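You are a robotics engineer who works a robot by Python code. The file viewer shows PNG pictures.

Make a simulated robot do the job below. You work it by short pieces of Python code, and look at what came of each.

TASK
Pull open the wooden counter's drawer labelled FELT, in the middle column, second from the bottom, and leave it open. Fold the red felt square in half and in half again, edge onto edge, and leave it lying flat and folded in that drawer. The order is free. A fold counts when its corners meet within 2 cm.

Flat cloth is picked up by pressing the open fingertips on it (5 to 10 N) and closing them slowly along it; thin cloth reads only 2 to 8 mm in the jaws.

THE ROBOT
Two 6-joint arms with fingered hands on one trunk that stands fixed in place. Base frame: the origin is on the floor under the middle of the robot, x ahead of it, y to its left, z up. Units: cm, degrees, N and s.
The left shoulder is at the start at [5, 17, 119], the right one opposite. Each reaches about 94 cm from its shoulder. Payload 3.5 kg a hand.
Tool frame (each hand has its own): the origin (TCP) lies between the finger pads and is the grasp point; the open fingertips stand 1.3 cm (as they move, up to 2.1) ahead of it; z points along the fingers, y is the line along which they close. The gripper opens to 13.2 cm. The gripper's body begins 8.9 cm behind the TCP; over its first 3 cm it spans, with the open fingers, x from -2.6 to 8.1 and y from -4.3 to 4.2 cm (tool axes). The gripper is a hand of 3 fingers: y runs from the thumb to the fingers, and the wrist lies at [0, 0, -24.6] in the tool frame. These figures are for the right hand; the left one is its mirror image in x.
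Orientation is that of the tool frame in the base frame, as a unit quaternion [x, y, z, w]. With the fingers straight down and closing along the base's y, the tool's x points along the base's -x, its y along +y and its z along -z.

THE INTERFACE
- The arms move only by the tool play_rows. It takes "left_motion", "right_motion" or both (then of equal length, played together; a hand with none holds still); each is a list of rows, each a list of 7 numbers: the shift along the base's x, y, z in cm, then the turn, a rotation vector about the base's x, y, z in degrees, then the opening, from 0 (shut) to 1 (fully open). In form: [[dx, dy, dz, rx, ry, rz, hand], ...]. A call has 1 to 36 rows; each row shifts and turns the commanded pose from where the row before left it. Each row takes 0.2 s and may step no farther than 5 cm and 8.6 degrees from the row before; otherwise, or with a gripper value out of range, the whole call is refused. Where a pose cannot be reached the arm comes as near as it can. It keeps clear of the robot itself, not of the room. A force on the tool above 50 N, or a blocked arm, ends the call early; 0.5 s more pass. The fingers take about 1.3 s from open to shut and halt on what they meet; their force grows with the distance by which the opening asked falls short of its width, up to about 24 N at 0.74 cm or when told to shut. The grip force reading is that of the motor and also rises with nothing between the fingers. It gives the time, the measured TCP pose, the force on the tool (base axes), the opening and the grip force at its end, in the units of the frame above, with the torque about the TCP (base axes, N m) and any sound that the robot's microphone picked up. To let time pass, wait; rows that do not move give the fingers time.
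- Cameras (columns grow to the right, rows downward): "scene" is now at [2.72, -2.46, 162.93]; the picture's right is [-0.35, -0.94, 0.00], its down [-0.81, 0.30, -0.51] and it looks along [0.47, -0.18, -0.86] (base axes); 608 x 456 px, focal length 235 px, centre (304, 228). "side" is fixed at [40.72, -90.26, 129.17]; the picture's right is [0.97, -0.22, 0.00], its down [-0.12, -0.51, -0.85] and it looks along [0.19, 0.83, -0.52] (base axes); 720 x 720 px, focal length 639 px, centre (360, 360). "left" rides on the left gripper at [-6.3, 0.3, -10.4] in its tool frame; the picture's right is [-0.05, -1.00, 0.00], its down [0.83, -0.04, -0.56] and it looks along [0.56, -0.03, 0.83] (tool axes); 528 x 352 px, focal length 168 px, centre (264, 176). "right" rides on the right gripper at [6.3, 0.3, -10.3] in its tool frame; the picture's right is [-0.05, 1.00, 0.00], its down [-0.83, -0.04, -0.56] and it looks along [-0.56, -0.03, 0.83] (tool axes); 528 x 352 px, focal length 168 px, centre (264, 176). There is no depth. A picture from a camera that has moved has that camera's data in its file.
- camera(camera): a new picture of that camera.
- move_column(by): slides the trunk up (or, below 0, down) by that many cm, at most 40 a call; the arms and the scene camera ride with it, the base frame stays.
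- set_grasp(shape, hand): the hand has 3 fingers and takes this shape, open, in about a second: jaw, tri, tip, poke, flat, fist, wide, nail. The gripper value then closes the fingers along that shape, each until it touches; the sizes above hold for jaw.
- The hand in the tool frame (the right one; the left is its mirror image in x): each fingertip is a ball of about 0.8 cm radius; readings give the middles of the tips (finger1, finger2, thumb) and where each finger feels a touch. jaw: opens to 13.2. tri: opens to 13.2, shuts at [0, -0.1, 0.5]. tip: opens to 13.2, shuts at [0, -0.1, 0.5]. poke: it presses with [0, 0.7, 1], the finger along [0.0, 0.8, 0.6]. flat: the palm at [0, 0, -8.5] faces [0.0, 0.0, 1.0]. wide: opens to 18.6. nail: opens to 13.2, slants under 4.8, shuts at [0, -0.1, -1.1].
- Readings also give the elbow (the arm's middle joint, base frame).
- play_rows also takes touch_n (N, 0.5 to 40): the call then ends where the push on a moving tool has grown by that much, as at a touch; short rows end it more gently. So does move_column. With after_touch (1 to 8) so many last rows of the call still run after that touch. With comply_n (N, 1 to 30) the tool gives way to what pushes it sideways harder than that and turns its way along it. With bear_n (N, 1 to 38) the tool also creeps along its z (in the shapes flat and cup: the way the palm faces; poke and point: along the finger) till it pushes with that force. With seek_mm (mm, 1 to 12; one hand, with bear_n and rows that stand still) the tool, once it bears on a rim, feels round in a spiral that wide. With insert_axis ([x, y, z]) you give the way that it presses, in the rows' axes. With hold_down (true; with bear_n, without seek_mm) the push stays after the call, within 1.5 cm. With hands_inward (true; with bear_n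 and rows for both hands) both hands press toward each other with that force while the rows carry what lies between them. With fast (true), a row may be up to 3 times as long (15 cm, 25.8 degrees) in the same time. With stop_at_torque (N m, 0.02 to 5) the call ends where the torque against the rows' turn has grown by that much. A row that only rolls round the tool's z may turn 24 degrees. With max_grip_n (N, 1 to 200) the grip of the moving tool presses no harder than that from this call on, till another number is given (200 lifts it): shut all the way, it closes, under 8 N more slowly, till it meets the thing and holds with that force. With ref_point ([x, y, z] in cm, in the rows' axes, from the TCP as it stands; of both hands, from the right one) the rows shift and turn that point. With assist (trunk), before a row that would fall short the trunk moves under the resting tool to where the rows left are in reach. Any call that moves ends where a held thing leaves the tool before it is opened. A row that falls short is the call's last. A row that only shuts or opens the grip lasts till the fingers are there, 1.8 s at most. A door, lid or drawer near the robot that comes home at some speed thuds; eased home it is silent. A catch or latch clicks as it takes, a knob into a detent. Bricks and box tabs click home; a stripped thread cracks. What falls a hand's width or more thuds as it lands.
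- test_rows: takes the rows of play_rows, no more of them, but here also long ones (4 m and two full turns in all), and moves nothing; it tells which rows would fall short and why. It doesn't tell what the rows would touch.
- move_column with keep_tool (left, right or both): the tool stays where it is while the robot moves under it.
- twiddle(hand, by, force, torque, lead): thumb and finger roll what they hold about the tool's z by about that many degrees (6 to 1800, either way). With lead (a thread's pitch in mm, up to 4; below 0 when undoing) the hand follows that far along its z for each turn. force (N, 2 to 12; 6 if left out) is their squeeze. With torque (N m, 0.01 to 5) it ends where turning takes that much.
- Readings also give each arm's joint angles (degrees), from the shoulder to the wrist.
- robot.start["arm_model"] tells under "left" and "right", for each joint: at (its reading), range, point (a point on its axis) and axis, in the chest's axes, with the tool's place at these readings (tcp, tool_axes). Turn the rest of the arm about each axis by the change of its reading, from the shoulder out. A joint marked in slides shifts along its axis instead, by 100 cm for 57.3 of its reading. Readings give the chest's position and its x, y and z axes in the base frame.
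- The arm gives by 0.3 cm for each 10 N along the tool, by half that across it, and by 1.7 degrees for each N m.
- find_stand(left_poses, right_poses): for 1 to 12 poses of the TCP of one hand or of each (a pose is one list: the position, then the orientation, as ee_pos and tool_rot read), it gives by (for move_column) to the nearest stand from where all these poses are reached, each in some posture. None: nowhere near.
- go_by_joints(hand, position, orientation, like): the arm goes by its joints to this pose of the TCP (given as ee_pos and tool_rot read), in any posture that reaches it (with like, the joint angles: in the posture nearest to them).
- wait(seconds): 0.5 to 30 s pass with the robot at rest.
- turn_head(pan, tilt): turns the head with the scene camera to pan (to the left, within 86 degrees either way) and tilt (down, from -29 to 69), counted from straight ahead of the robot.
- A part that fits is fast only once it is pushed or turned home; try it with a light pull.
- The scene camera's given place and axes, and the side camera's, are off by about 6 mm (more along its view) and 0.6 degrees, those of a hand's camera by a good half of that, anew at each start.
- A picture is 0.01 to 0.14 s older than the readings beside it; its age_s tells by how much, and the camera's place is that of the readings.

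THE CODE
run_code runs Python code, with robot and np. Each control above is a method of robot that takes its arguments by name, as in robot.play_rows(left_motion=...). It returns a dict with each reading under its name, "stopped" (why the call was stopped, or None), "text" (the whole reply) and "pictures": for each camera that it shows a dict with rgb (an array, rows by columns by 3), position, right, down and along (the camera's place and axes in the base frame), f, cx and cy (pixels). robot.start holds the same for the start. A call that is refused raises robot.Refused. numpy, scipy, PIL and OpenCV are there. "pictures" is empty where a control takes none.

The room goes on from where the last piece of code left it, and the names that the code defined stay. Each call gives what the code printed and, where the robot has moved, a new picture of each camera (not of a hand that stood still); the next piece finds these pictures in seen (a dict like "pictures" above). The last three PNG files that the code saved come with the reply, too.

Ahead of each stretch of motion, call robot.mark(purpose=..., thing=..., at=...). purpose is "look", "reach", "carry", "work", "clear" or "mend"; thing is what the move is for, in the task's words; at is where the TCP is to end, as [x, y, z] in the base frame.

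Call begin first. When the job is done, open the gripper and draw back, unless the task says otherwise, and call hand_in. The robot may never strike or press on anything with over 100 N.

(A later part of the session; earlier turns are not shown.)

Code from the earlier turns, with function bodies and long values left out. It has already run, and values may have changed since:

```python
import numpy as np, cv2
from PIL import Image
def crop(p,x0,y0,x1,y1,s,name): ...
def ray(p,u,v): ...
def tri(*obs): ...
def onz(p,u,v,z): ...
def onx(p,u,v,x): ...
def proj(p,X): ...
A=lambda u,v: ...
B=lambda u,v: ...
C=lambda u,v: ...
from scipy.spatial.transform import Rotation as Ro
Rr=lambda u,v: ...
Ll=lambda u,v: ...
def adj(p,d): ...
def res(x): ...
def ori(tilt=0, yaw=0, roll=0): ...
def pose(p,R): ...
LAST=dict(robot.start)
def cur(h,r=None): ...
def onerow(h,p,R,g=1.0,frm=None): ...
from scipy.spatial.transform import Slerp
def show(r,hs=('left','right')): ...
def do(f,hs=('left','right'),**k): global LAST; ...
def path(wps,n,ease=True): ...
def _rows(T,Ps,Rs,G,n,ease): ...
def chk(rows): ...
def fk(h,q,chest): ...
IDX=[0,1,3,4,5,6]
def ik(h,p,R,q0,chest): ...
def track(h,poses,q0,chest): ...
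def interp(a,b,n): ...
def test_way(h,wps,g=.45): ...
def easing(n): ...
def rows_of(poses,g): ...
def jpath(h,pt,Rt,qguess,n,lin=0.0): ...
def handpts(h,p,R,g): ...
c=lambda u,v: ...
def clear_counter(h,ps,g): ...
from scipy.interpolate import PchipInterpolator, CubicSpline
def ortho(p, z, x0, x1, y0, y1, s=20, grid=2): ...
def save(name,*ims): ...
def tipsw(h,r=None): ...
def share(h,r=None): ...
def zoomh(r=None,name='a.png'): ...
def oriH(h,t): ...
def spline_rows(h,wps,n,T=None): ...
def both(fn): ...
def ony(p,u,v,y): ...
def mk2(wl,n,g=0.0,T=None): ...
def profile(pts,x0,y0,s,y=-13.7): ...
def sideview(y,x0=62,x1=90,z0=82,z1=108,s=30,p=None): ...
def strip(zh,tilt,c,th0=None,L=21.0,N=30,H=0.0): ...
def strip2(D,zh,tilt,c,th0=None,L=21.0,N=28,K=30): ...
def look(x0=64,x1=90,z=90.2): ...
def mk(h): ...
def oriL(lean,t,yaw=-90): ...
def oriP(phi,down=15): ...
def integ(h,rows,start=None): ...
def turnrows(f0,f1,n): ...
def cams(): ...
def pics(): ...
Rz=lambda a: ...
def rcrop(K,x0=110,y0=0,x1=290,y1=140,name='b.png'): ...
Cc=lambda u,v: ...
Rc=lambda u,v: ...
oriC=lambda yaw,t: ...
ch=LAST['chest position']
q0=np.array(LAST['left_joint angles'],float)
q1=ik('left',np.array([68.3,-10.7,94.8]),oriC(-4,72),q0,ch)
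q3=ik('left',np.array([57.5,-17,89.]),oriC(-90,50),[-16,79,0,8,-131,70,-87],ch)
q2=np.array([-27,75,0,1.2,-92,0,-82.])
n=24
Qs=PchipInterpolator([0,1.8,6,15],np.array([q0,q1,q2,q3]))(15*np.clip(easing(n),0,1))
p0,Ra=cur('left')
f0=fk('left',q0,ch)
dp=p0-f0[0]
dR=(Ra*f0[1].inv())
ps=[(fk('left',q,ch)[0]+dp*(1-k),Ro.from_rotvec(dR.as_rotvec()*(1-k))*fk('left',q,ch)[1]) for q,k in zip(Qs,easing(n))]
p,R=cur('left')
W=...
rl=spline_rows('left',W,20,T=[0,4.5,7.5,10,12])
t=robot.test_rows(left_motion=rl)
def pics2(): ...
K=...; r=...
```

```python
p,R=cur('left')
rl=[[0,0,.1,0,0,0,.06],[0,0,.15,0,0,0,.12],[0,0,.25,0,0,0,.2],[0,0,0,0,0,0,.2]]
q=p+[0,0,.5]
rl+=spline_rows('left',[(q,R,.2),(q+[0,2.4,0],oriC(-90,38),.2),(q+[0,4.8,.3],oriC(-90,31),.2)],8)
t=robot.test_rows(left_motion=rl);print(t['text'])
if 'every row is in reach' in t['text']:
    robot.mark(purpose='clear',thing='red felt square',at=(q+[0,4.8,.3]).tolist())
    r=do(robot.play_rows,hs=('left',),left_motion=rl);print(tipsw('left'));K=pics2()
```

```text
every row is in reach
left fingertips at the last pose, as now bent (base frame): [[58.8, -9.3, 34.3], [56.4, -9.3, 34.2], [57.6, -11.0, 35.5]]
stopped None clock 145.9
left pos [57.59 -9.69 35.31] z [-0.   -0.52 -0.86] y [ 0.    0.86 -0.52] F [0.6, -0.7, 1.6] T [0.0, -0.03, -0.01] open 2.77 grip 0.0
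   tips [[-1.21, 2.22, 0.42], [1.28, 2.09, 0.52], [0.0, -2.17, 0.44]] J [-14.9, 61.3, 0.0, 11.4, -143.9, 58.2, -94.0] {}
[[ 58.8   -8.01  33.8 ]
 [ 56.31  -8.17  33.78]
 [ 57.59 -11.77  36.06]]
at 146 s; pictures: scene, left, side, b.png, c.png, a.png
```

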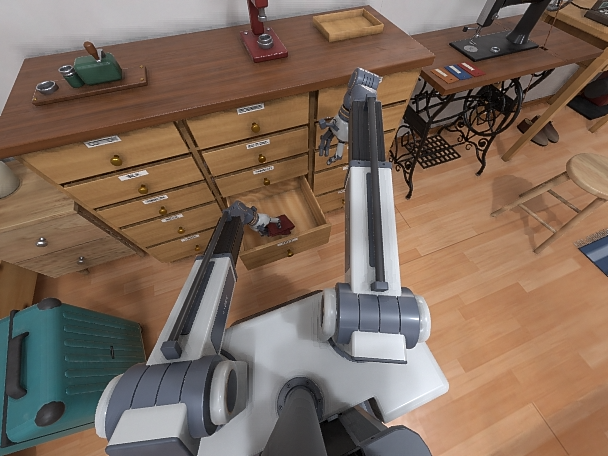

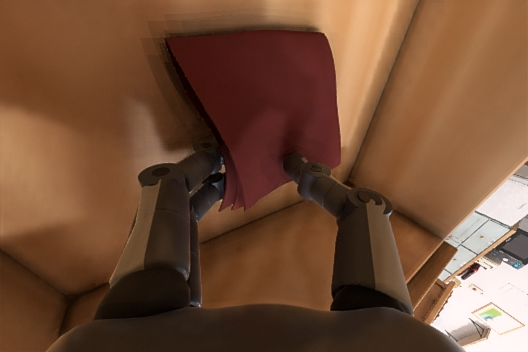

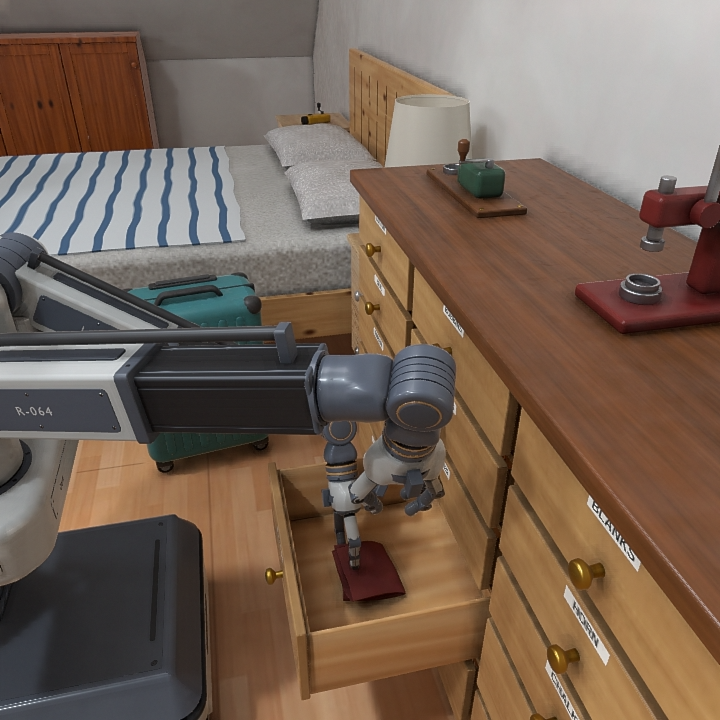

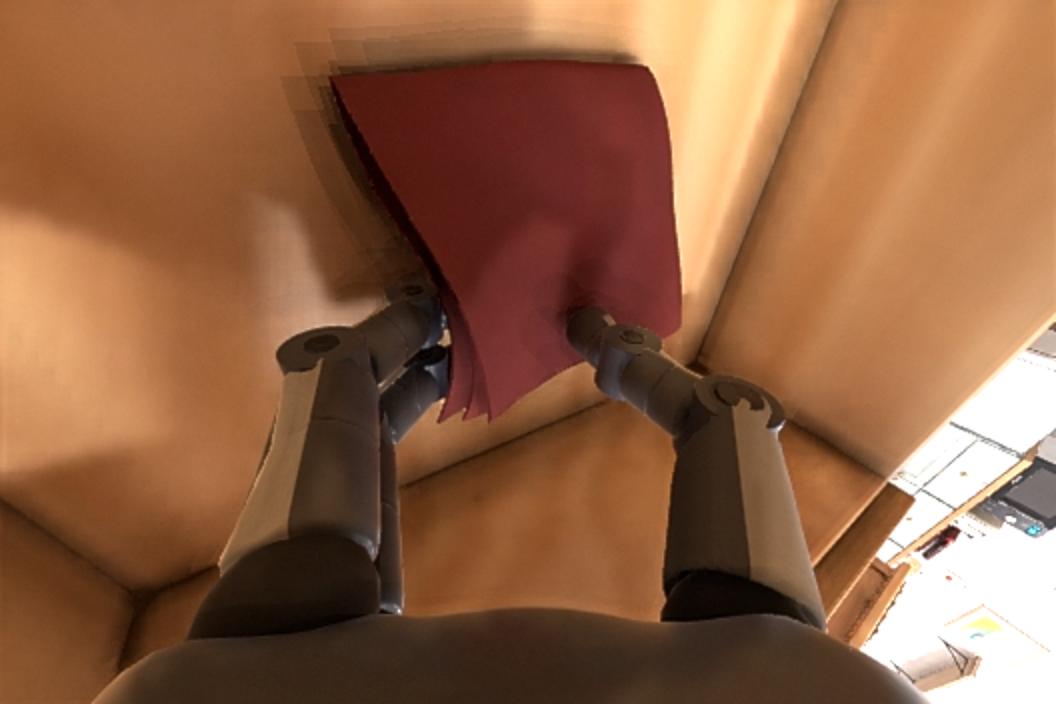

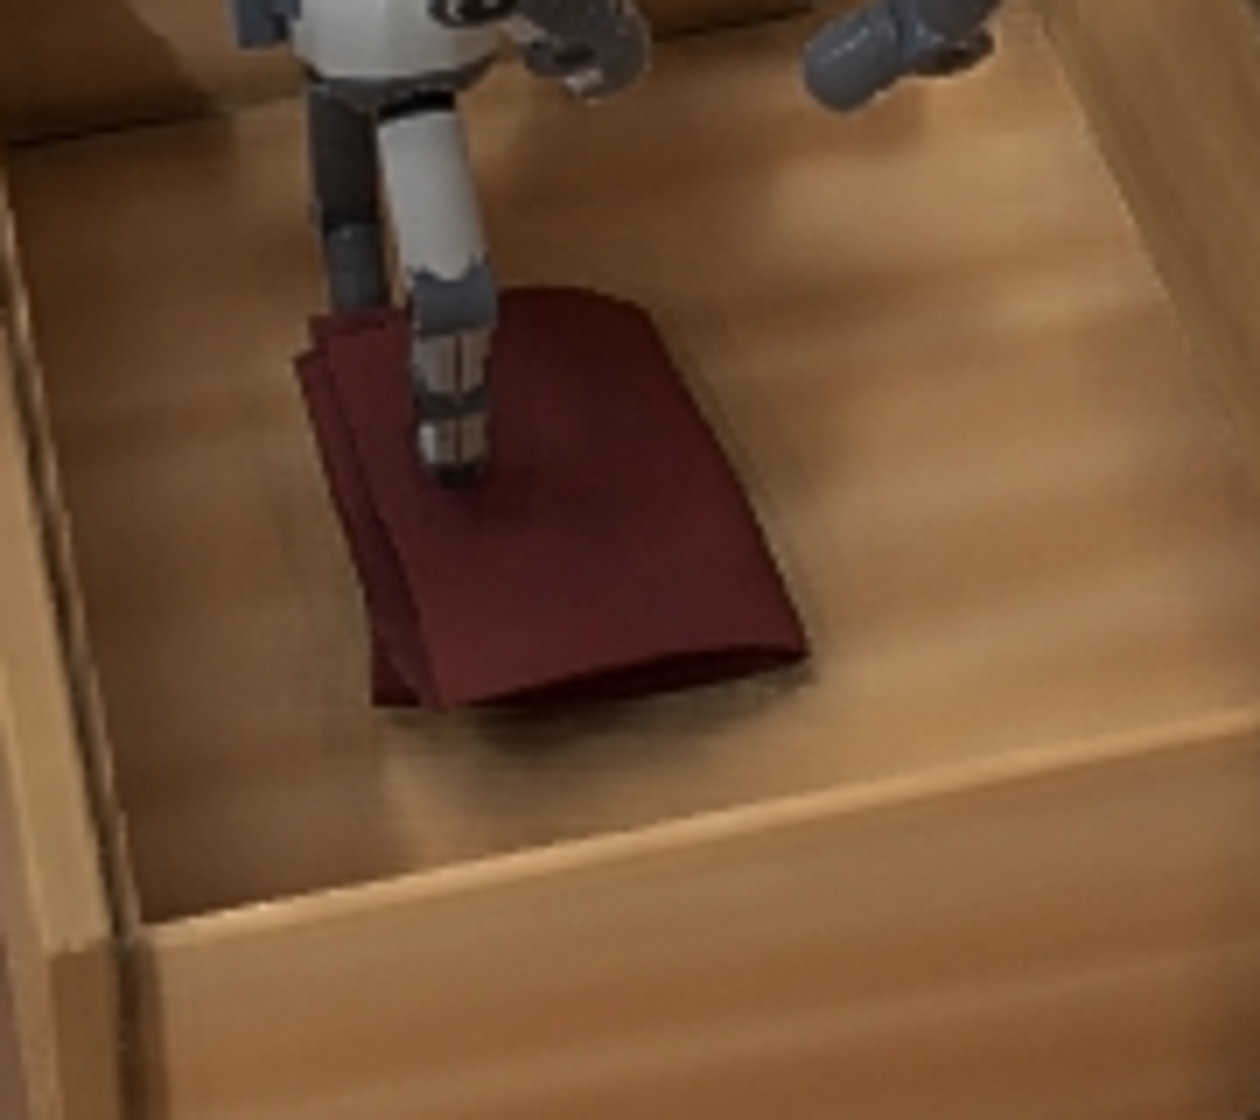

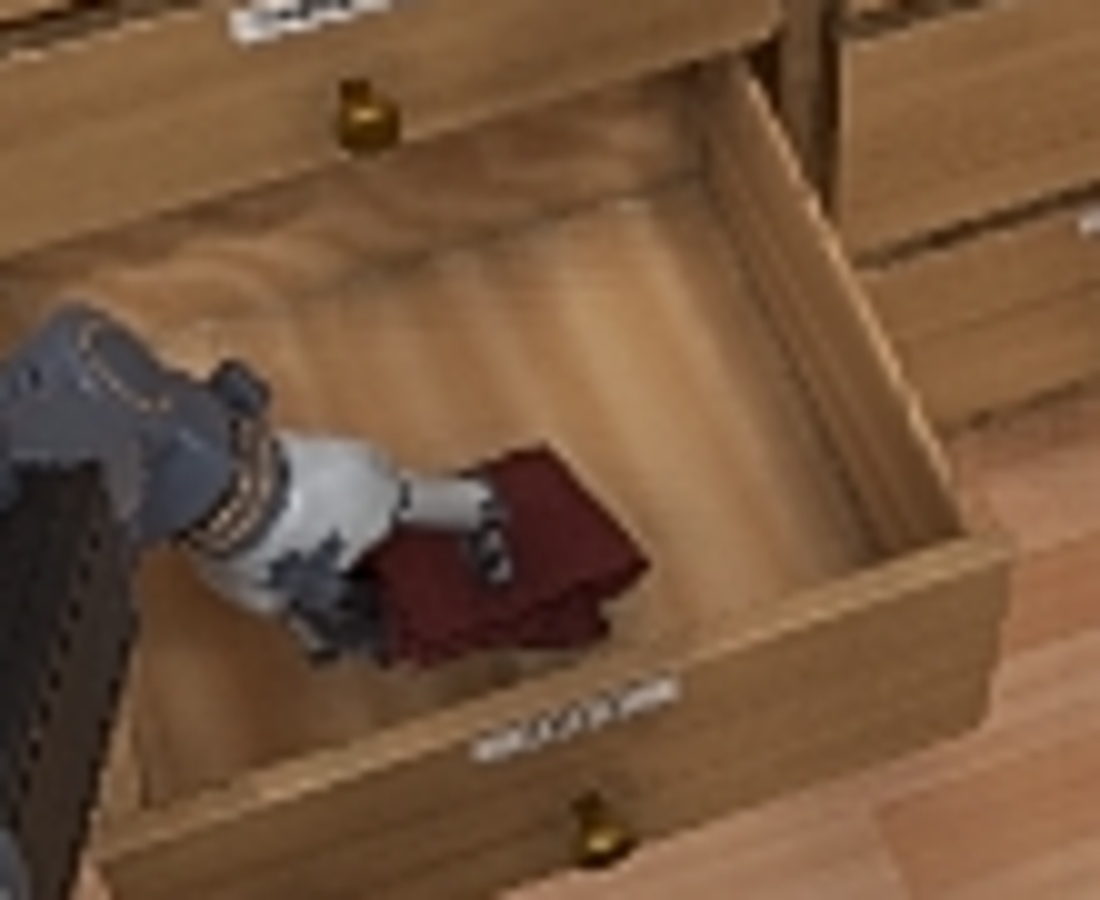

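```python
Cd=lambda u,v:(K['side'],290+u/7,500+v/7)
Sd=lambda u,v:(K['scene'],230+u/10,170+v/10)
Ld=lambda u,v:(K['left'],u/2,v/2)
print('far top',tri(Cd(442,709),Sd(649,562),Ld(680,330)))
print('far low',tri(Cd(373,706),Sd(608,636)))
print('kink',tri(Cd(807,655),Sd(545,443),Ld(648,68)))
print('near fold',tri(Cd(648,310),Ld(331,77)))
print('corners',tri(Cd(295,360),Ld(438,423)),tri(Cd(308,318),Ld(491,421)))
rcrop(K,190,0,370,140)
Q_=K['right'];print(proj(Q_,[55,-17,35]),proj(Q_,[64,-7,33]))
```

```text
far top (array([ 55.87, -18.88,  35.42]), [0.23, 0.11, 0.21])
far low (array([ 54.66, -16.24,  32.37]), [0.27, 0.27])
kink (array([ 66.15, -16.83,  31.88]), [0.19, 0.2, 0.19])
near fold (array([64.8 , -5.34, 32.95]), [0.16, 0.16])
corners (array([54.66, -6.31, 34.67]), [0.15, 0.15]) (array([55.3 , -7.31, 36.67]), [0.42, 0.42])
[251.4   82.91] [284.43  40.03]
at 146 s; pictures: b.png
```

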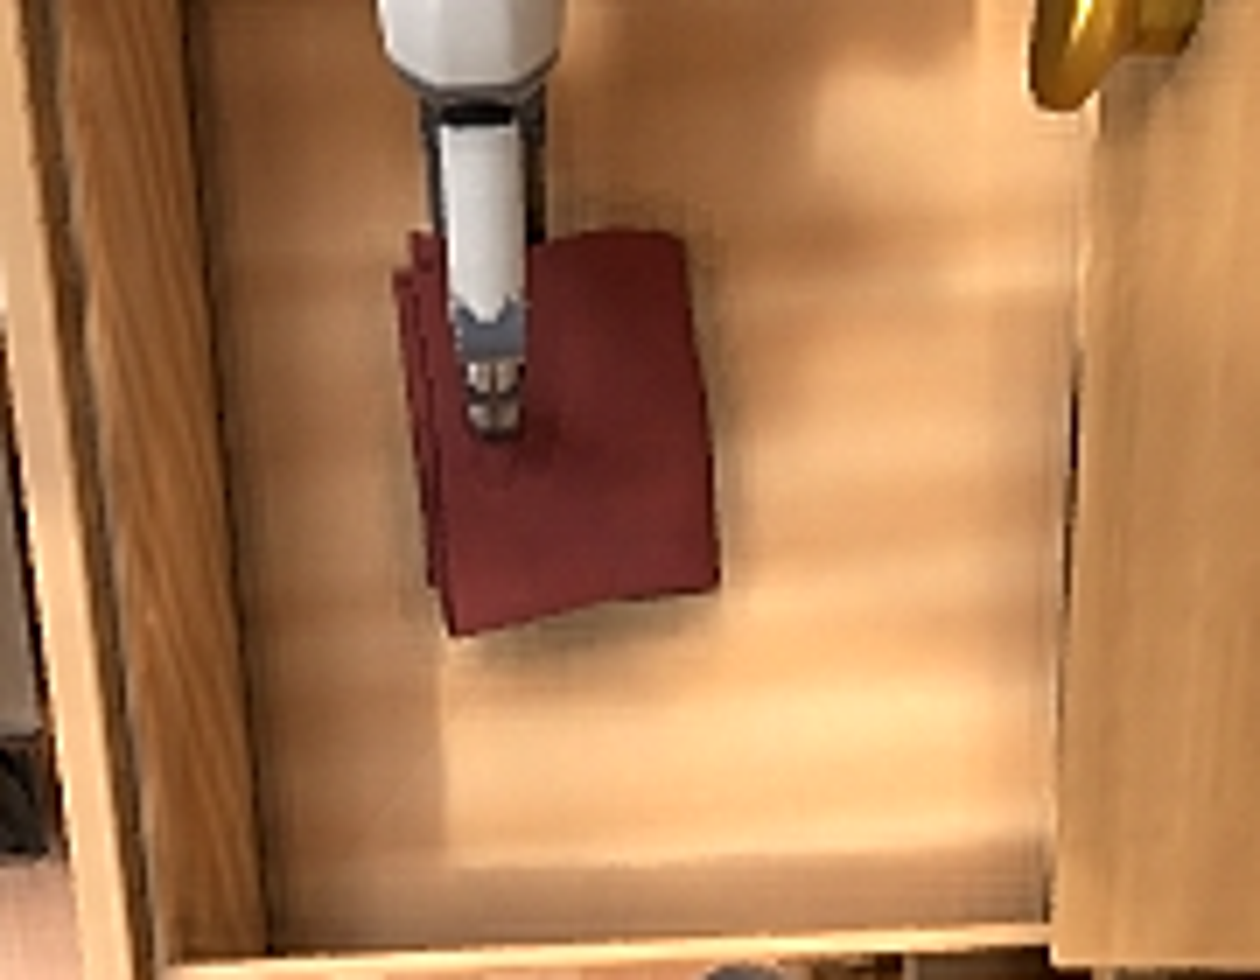

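```python
print('floor corner',tri(Ld(135,597),Cd(8,148)))
Rd=lambda u,v:(K['right'],190+u/7,v/7)
print('floor corner R',tri(Ld(697,366),Rd(272,955)))
for z in(31,31.5,32):print(z,onz(*Ld(697,366),z),onz(*Ld(835,0),z),onz(*Ld(135,597),z),onz(*Ld(0,500),z),onz(*Rd(215,300),z),onz(*Cd(10,148),z))
F0=tipsw('left')[:2].mean(0);print(F0)
def byF(Fy,Fz,t,d):
    R=oriC(-90,t);return (np.array([F0[0],Fy,Fz])-R.apply([0,d/2,.48]),R,(d-1.66)/13.2)
p,R=cur('left')
W=[(p,R,.2),byF(F0[1],F0[2]-.1,29,5.5),byF(F0[1],33.1,22,5.1),byF(F0[1],32.6,17,4.2)]
W2=[byF(F0[1]+(d-4.2)*np.cos(np.radians(17)),32.6,17,d) for d in(4.9,5.6,6.3,7.0,7.7,8.4,8.9)]
for w in W+W2[-1:]:print(w[0],round(w[2],2),'thumb',w[0]+w[1].apply([0,-(w[2]*13.2+1.66)/2,.42]))
print(track('left',[w[:2] for w in W+W2[-1:]],LAST['left_joint angles'],LAST['chest position'])[:,IDX].round(0))
```

```text
floor corner (array([48.41,  5.33, 32.09]), [0.16, 0.16])
floor corner R (array([ 47.01, -30.13,  31.46]), [0.02, 0.02])
31 [ 46.4 -31.1  31. ] [ 70.13 -30.04  31.  ] [47.17  5.97 31.  ] [53.92  5.95 31.  ] [47.2 -5.7 31. ] [48.55  6.62 31.  ]
31.5 [ 47.08 -30.05  31.5 ] [ 69.89 -29.03  31.5 ] [47.82  5.58 31.5 ] [54.3   5.56 31.5 ] [47.3  -5.93 31.5 ] [48.51  6.12 31.5 ]
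32 [ 47.76 -29.01  32.  ] [ 69.65 -28.03  32.  ] [48.47  5.19 32.  ] [54.69  5.17 32.  ] [47.41 -6.17 32.  ] [48.47  5.63 32.  ]
[57.56 -8.09 33.79]
[57.59 -9.69 35.31] 0.2 thumb [ 57.59 -11.75  36.07]
[ 57.56 -10.26  35.44] 0.29 thumb [ 57.56 -12.87  36.41]
[ 57.56 -10.27  34.5 ] 0.26 thumb [ 57.56 -12.8   35.07]
[57.56 -9.96 33.67] 0.19 thumb [ 57.56 -12.09  33.89]
[57.56 -7.71 34.36] 0.55 thumb [ 57.56 -12.09  35.26]
[[ -15.   61.   11. -144.   58.  -94.]
 [ -16.   62.   11. -147.   58.  -91.]
 [ -19.   63.   12. -155.   58.  -84.]
 [ -21.   63.   12. -161.   58.  -79.]
 [ -18.   63.   12. -161.   59.  -81.]]
at 146 s; pictures: none, as the robot has not moved
```

```python
W=[(p,R,.2),byF(F0[1],F0[2]-.1,29,5.5),byF(F0[1],33.2,22,5.1),byF(F0[1],32.8,17,4.2)]
W2=[byF(F0[1]+(d-4.2)*np.cos(np.radians(17)),32.8,17,d) for d in(4.9,5.6,6.3,7.0,7.7,8.4,8.9)]
mid=lambda a,b:((a[0]+b[0])/2,Slerp([0,1],Ro.concatenate([a[1],b[1]]))(.5),(a[2]+b[2])/2)
seq=[W[0],mid(W[0],W[1]),W[1],W[1],mid(W[1],W[2]),W[2],mid(W[2],W[3]),W[3],W[3]]+W2
# keep each change of the opening either nil or over 0.3 cm
gs=[.2,.245,.29,.29,.29,.26,.225,.19,.19]+[w[2] for w in W2]
rl=rows_of([w[:2] for w in seq],gs);print(chk(rl))
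t=robot.test_rows(left_motion=rl);print(t['text'])
if 'every row is in reach' in t['text']:
    robot.mark(purpose='clear',thing='red felt square',at=seq[-1][0].tolist())
    r=do(robot.play_rows,hs=('left',),left_motion=rl);print(tipsw('left'));K=pics2();rcrop(K,190,0,370,140,'a.png')
```

```text
(np.float64(0.42), np.float64(3.5))
every row is in reach
left fingertips at the last pose, as now bent (base frame): [[58.8, -5.8, 33.4], [56.4, -5.9, 33.5], [57.6, -10.0, 34.8]]
stopped None clock 149.5
left pos [57.57 -7.73 34.47] z [-0.   -0.29 -0.96] y [-0.    0.96 -0.29] F [-0.5, 0.5, 0.7] T [0.02, 0.04, 0.03] open 7.08 grip 0.0
   tips [[-1.26, 4.42, 0.47], [1.19, 4.39, 0.54], [0.06, -4.54, 0.41]] J [-18.4, 63.2, 0.0, 11.4, -161.1, 59.1, -80.8] {}
[[ 58.82  -3.64  32.73]
 [ 56.37  -3.69  32.68]
 [ 57.52 -12.19  35.4 ]]
at 149 s; pictures: scene, left, side, b.png, c.png, a.png
```

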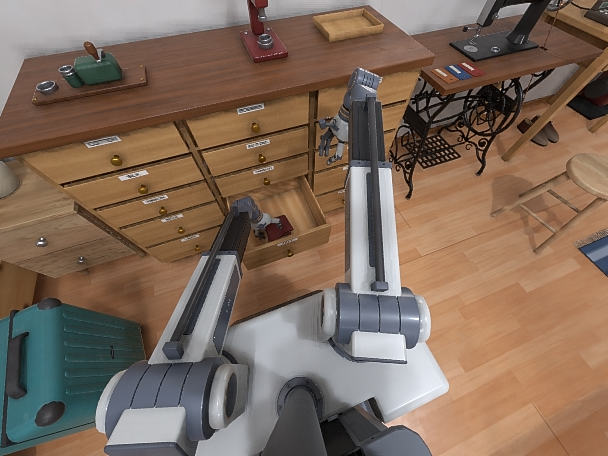

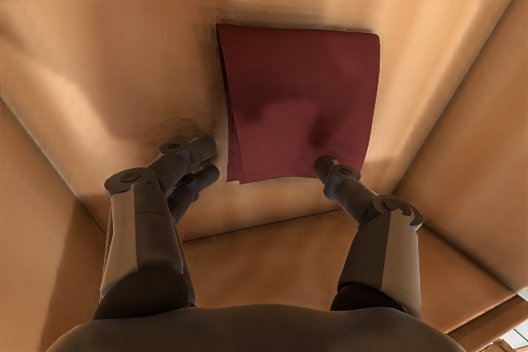

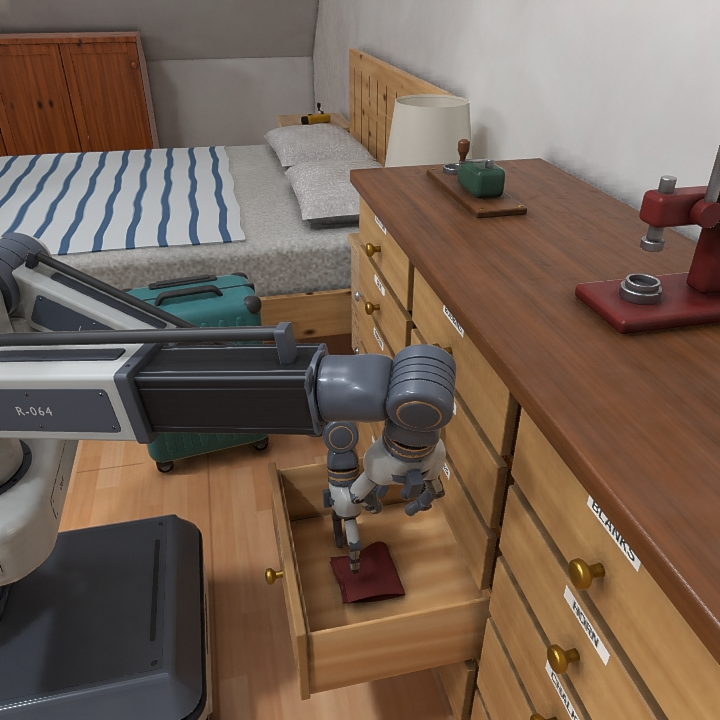

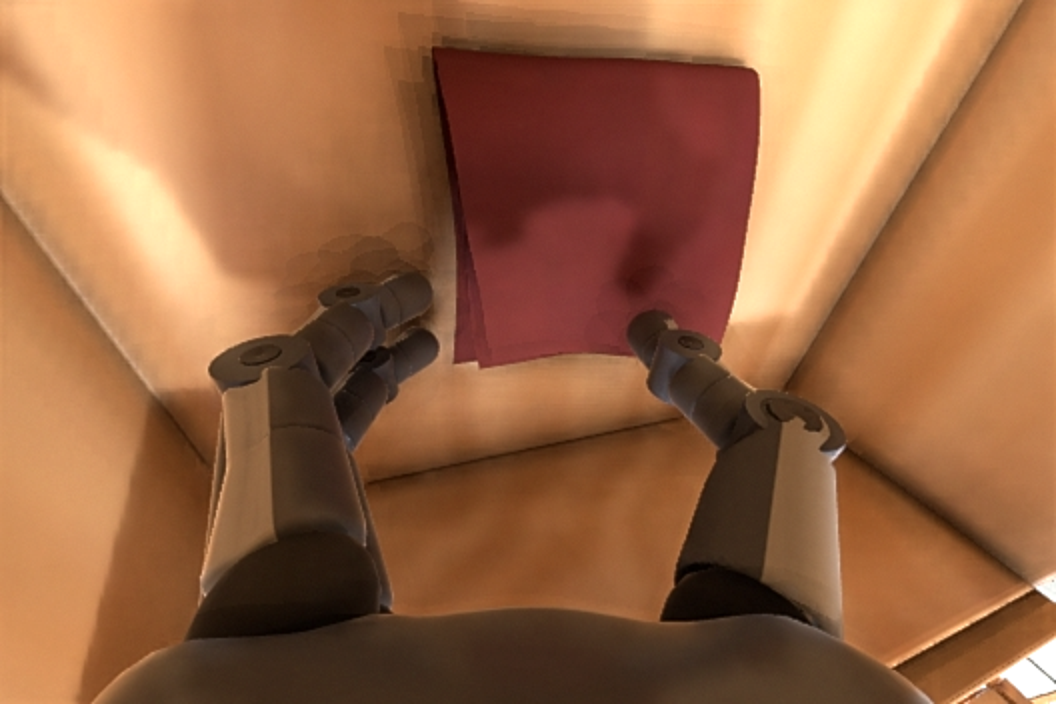

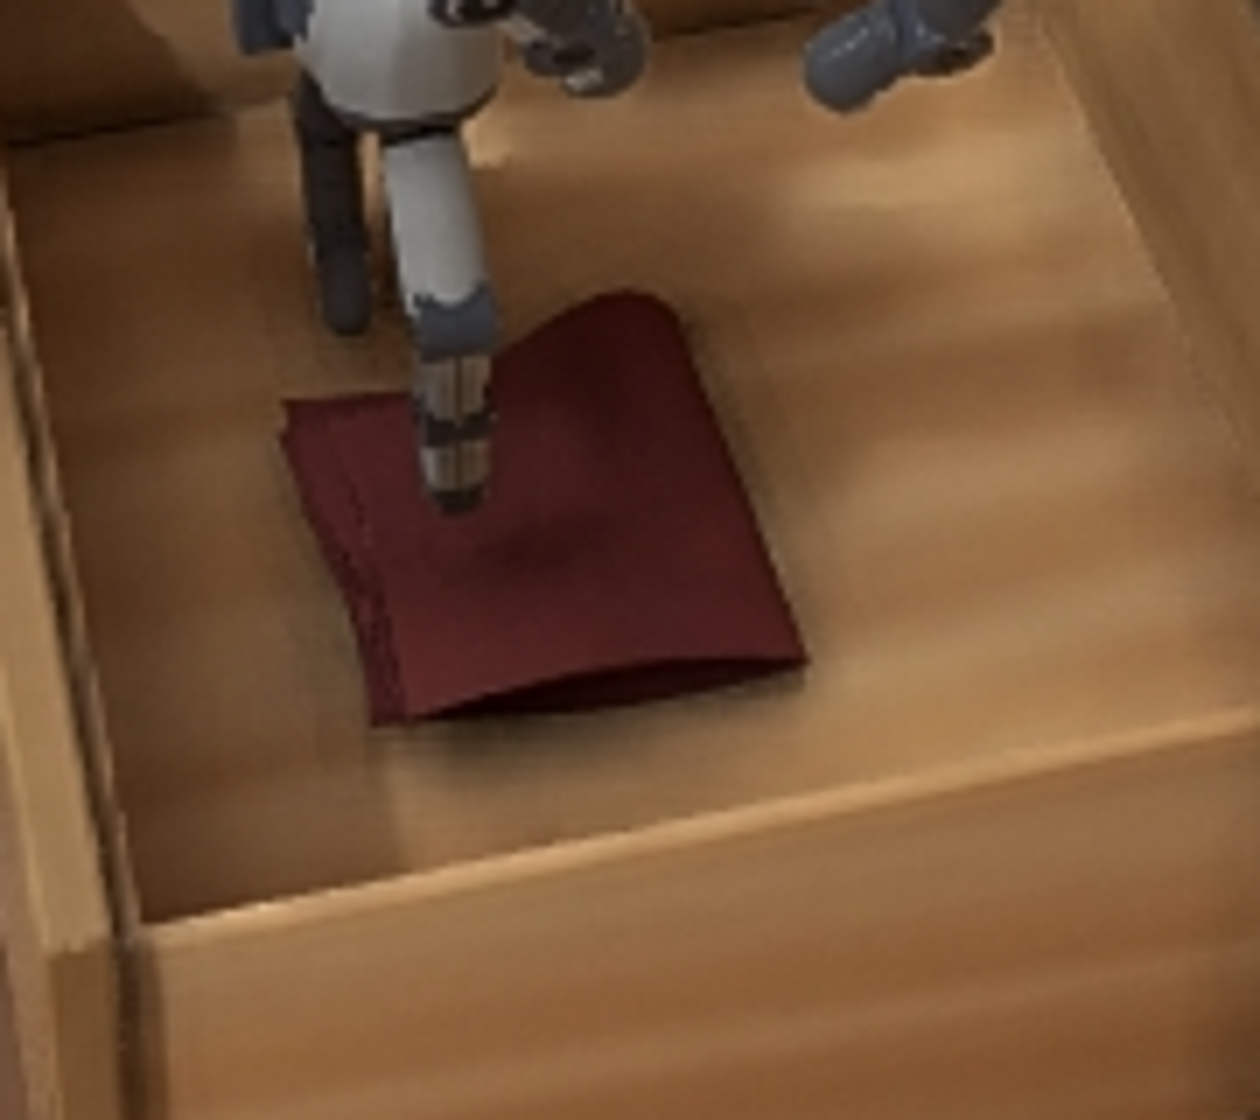

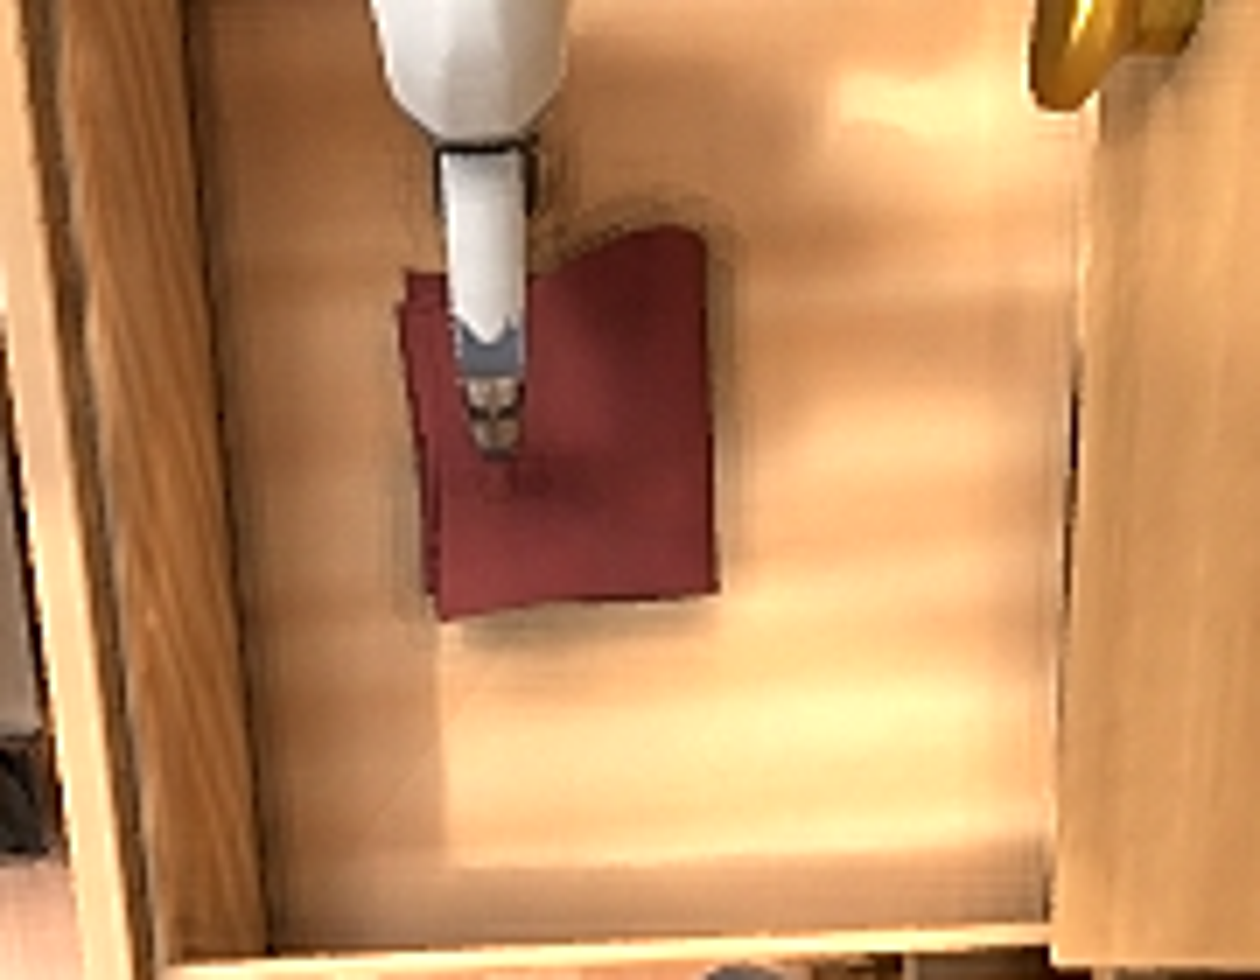

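```python
im=np.clip(K['left']['rgb'][10:200,200:400]*2.2,0,255).astype('u1');Image.fromarray(im).resize((1200,1140),Image.BICUBIC).save('b.png')
im=np.clip(K['scene']['rgb'][205:250,255:305]*1.9,0,255).astype('u1');Image.fromarray(im).resize((1000,900),Image.BICUBIC).save('a.png')
im=np.clip(K['side']['rgb'][532:612,322:412]*2.4,0,255).astype('u1');Image.fromarray(im).resize((1170,1040),Image.BICUBIC).save('c.png')
print('far top',tri(Cd(412,717),Rd(440,621)))
print('far low',tri(Cd(372,726),Rd(428,592)))
print('kink',tri(Cd(808,661),Rd(719,591),Ld(757,70)))
print('near fold',tri(Cd(670,308),Ld(434,47)))
print('corner A',tri(Cd(286,401),Ld(453,363),Rd(406,270)))
print('corner B',tri(Cd(281,436),Ld(479,368),Rd(398,305)))
```

```text
far top (array([ 55.35, -18.38,  34.74]), [0.09, 0.09])
far low (array([ 54.73, -16.7 ,  32.43]), [0.01, 0.01])
kink (array([ 66.14, -16.99,  31.85]), [0.19, 0.16, 0.18])
near fold (array([65.46, -5.48, 33.03]), [0.09, 0.09])
corner A (array([54.67, -5.35, 31.66]), [0.13, 0.06, 0.12])
corner B (array([54.28, -6.53, 31.73]), [0.08, 0.04, 0.1])
at 149 s; pictures: b.png, a.png, c.png
```

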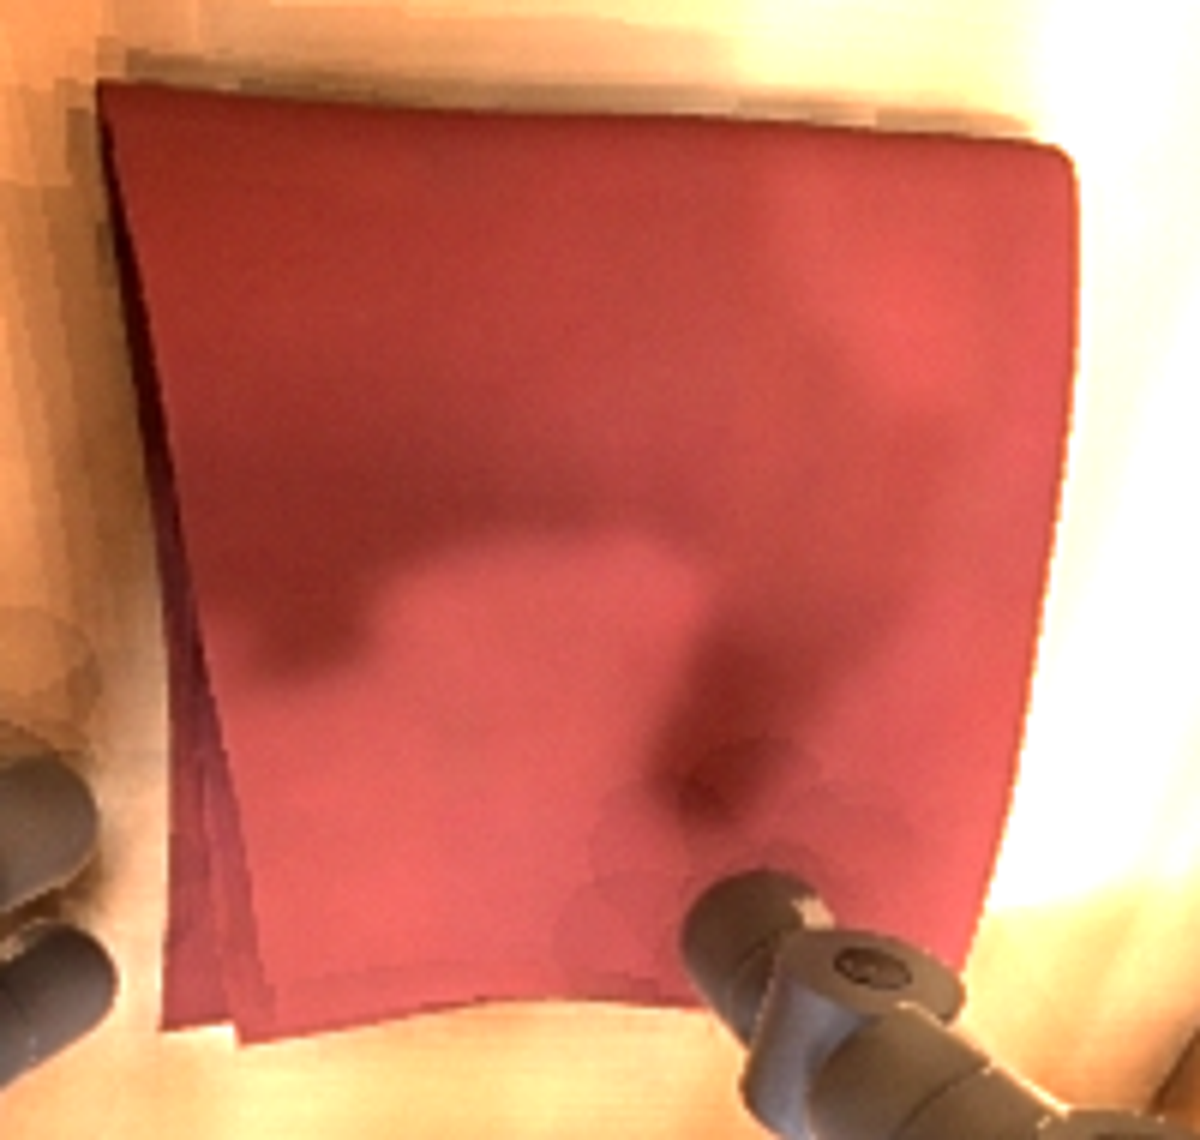

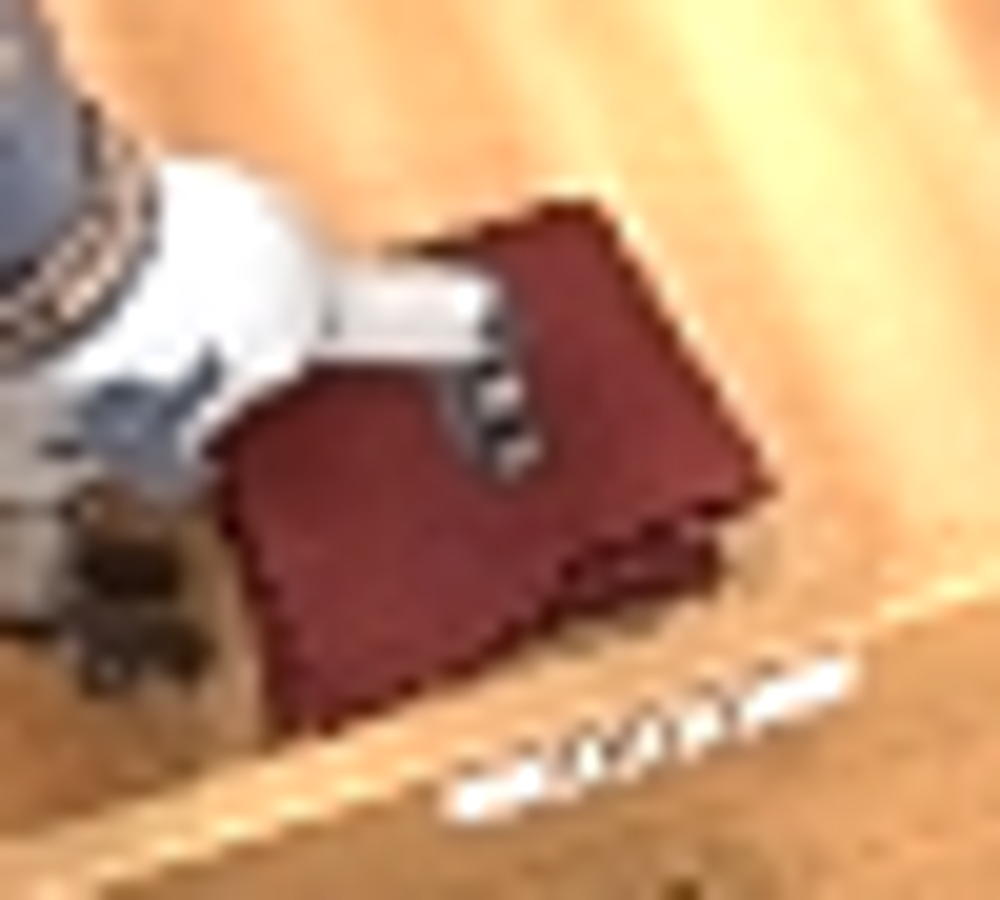

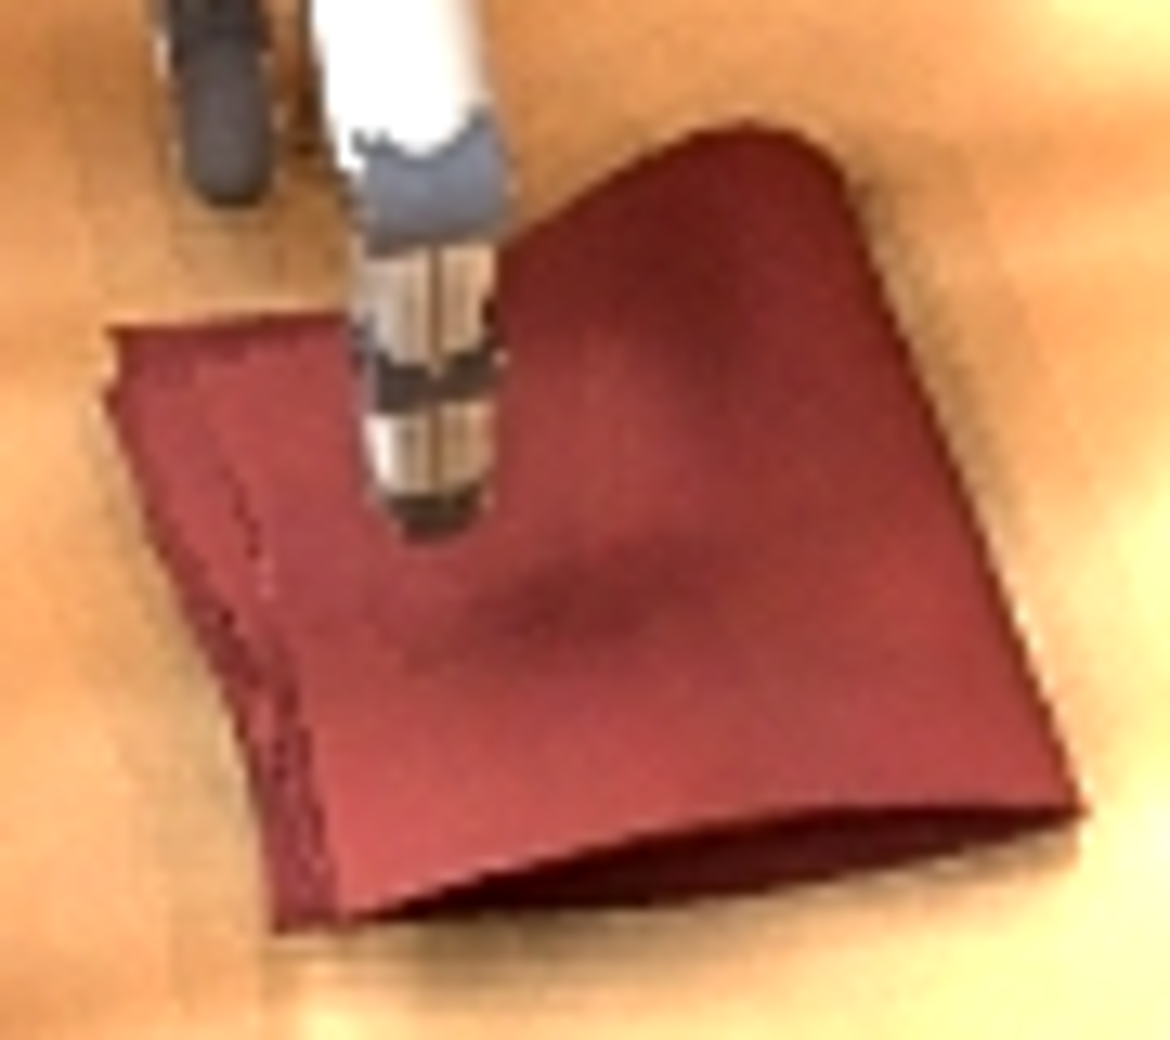

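```python
Le=lambda u,v:(K['left'],200+u/6,10+v/6)
print('L1 edge',[onz(*Le(u,v),31.85) for u,v in[(162,1030),(168,850),(166,700),(152,520),(130,300)]])
print('L2',onz(*Le(240,1045),32.0),'L3',onz(*Le(245,1012),32.2),'L4',onz(*Le(278,985),32.5),tri(Le(278,985),(K['side'],322+190/13,532+358/13)))
print('L4 edge',[onz(*Le(u,v),z) for u,v,z in[(245,830,32.6),(210,670,33),(175,470,34),(140,260,34.5)]])
Ce=lambda u,v:(K['side'],322+u/13,532+v/13)
print('apex line',[tri(Ce(*a),Rd(*b))[0] for a,b in[((345,915),(440,621)),((520,865),(495,611)),((700,820),(560,601)),((900,805),(640,597))]])
print('near crest',tri(Ce(750,122),Rd(665,226)))
save('a.png',ortho(K['left'],32.0,51,69,-22,0,45,grid=1))
```

```text
L1 edge [array([54.85, -5.37, 31.85]), array([57.79, -5.65, 31.85]), array([59.81, -5.76, 31.85]), array([61.85, -5.74, 31.85]), array([63.89, -5.68, 31.85])]
L2 [54.49 -6.51 32.  ] L3 [55.23 -6.56 32.2 ] L4 [55.84 -7.   32.5 ] (array([55.66, -6.9 , 32.53]), [0.2, 0.2])
L4 edge [array([58.34, -6.57, 32.6 ]), array([60.5 , -6.16, 33.  ]), array([62.61, -5.77, 34.  ]), array([64.14, -5.53, 34.5 ])]
apex line [array([ 55.32, -18.36,  34.73]), array([ 57.57, -18.29,  35.08]), array([ 60.06, -18.09,  35.04]), array([ 63.03, -17.86,  34.19])]
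near crest (array([63.99, -6.41, 35.12]), [0.06, 0.06])
at 149 s; pictures: a.png
```

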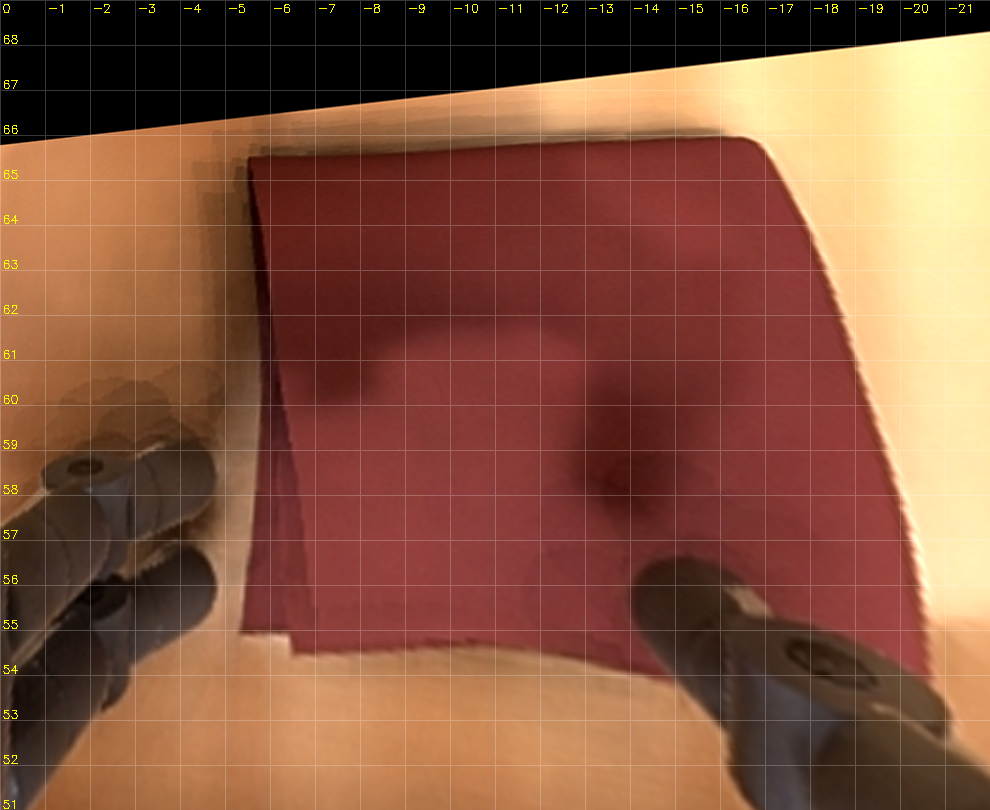

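```python
Rpu=oriL(8,5,-65);f1=np.array([1.2,1.12,.5])
P_start=np.array([57.9,-19.8,35.2])-Rpu.apply(f1);print(P_start)
n=20
p,R=cur('right')
rr=spline_rows('right',[(p,R,.2),(P_start+[0,-3.5,18],Rpu,.04),(P_start+[0,-.6,5],Rpu,.04),(P_start,Rpu,.04)],n,T=[0,6.5,11,14])
p,R=cur('left');w=byF(-4.9,32.6,28,7.0)
a_=spline_rows('left',[(p,R,.55),(byF(-4.2,32.75,24,8.2)),w],7)
gq=[.55,.55,.52,.49,.46,.43,.405]
for row,g in zip(a_,gq):row[6]=g
rl=a_+[[0,0,0,0,0,0,.405]]*(n-7)
print(chk(rr));t=robot.test_rows(left_motion=rl,right_motion=rr);print(t['text'])
if 'every row is in reach' in t['text']:
    robot.mark(purpose='mend',thing='red felt square',at=P_start.tolist())
    r=do(robot.play_rows,left_motion=rl,right_motion=rr)
    r=do(robot.play_rows,hs=('left',),left_motion=[[0,0,0,0,0,0,.405]]*5,bear_n=2.5,insert_axis=[0,0,-1],hold_down=True)
    print(tipsw('left'),tipsw('right'));K=cams()
    save('a.png',ortho(K['left'],32.0,51,69,-22,0,40,grid=1),ortho(K['right'],32.0,51,69,-22,0,40,grid=1))
```

```text
[ 57.37 -21.42  35.43]
(np.float64(2.5), np.float64(3.47))
every row is in reach
left fingertips at the last pose, as now bent (base frame): [[58.8, -4.2, 32.3], [56.4, -4.2, 32.3], [57.5, -12.0, 36.5]]
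right fingertips at the last pose, as now bent (base frame): [[58.8, -19.4, 35.3], [59.9, -21.6, 35.0], [55.5, -22.3, 34.7]]
stopped None clock 154.2
left pos [57.41 -7.8  34.69] z [ 0.01 -0.47 -0.88] y [ 0.    0.88 -0.47] F [0.1, -0.3, -0.6] T [0.03, -0.01, 0.0] open 5.41 grip 0.0
   tips [[-1.24, 3.48, 0.53], [1.24, 3.52, 0.5], [-0.07, -3.54, 0.36]] J [-14.2, 61.2, 0.0, 11.2, -147.7, 57.9, -92.7] {}
right pos [ 57.4  -21.5   35.43] z [ 0.09  0.13 -0.99] y [0.9  0.42 0.14] F [0.1, -0.4, 0.1] T [0.02, 0.02, 0.0] open 0.54 grip 0.0
   tips [[1.12, 0.93, 0.51], [-1.17, 0.98, 0.51], [-0.02, -1.28, 0.4]] J [8.8, 62.5, 0.0, 8.7, 9.8, -58.8, -38.8] {}
stopped None clock 155.6
left pos [57.48 -7.84 34.29] z [ 0.01 -0.47 -0.88] y [ 0.    0.88 -0.47] F [-0.2, 0.1, 0.2] T [0.01, 0.01, -0.01] open 5.41 grip 0.0
   tips [[-1.24, 3.48, 0.53], [1.24, 3.52, 0.5], [-0.07, -3.54, 0.36]] J [-14.2, 60.9, 0.0, 11.3, -147.6, 57.6, -92.9] {}
[[ 58.74  -5.01  32.2 ]
 [ 56.26  -4.96  32.19]
 [ 57.54 -11.14  35.63]] [[ 57.8  -20.04  35.15]
 [ 58.83 -22.08  34.97]
 [ 56.3  -22.    34.85]]
at 156 s; pictures: scene, right, left, side, a.png
```

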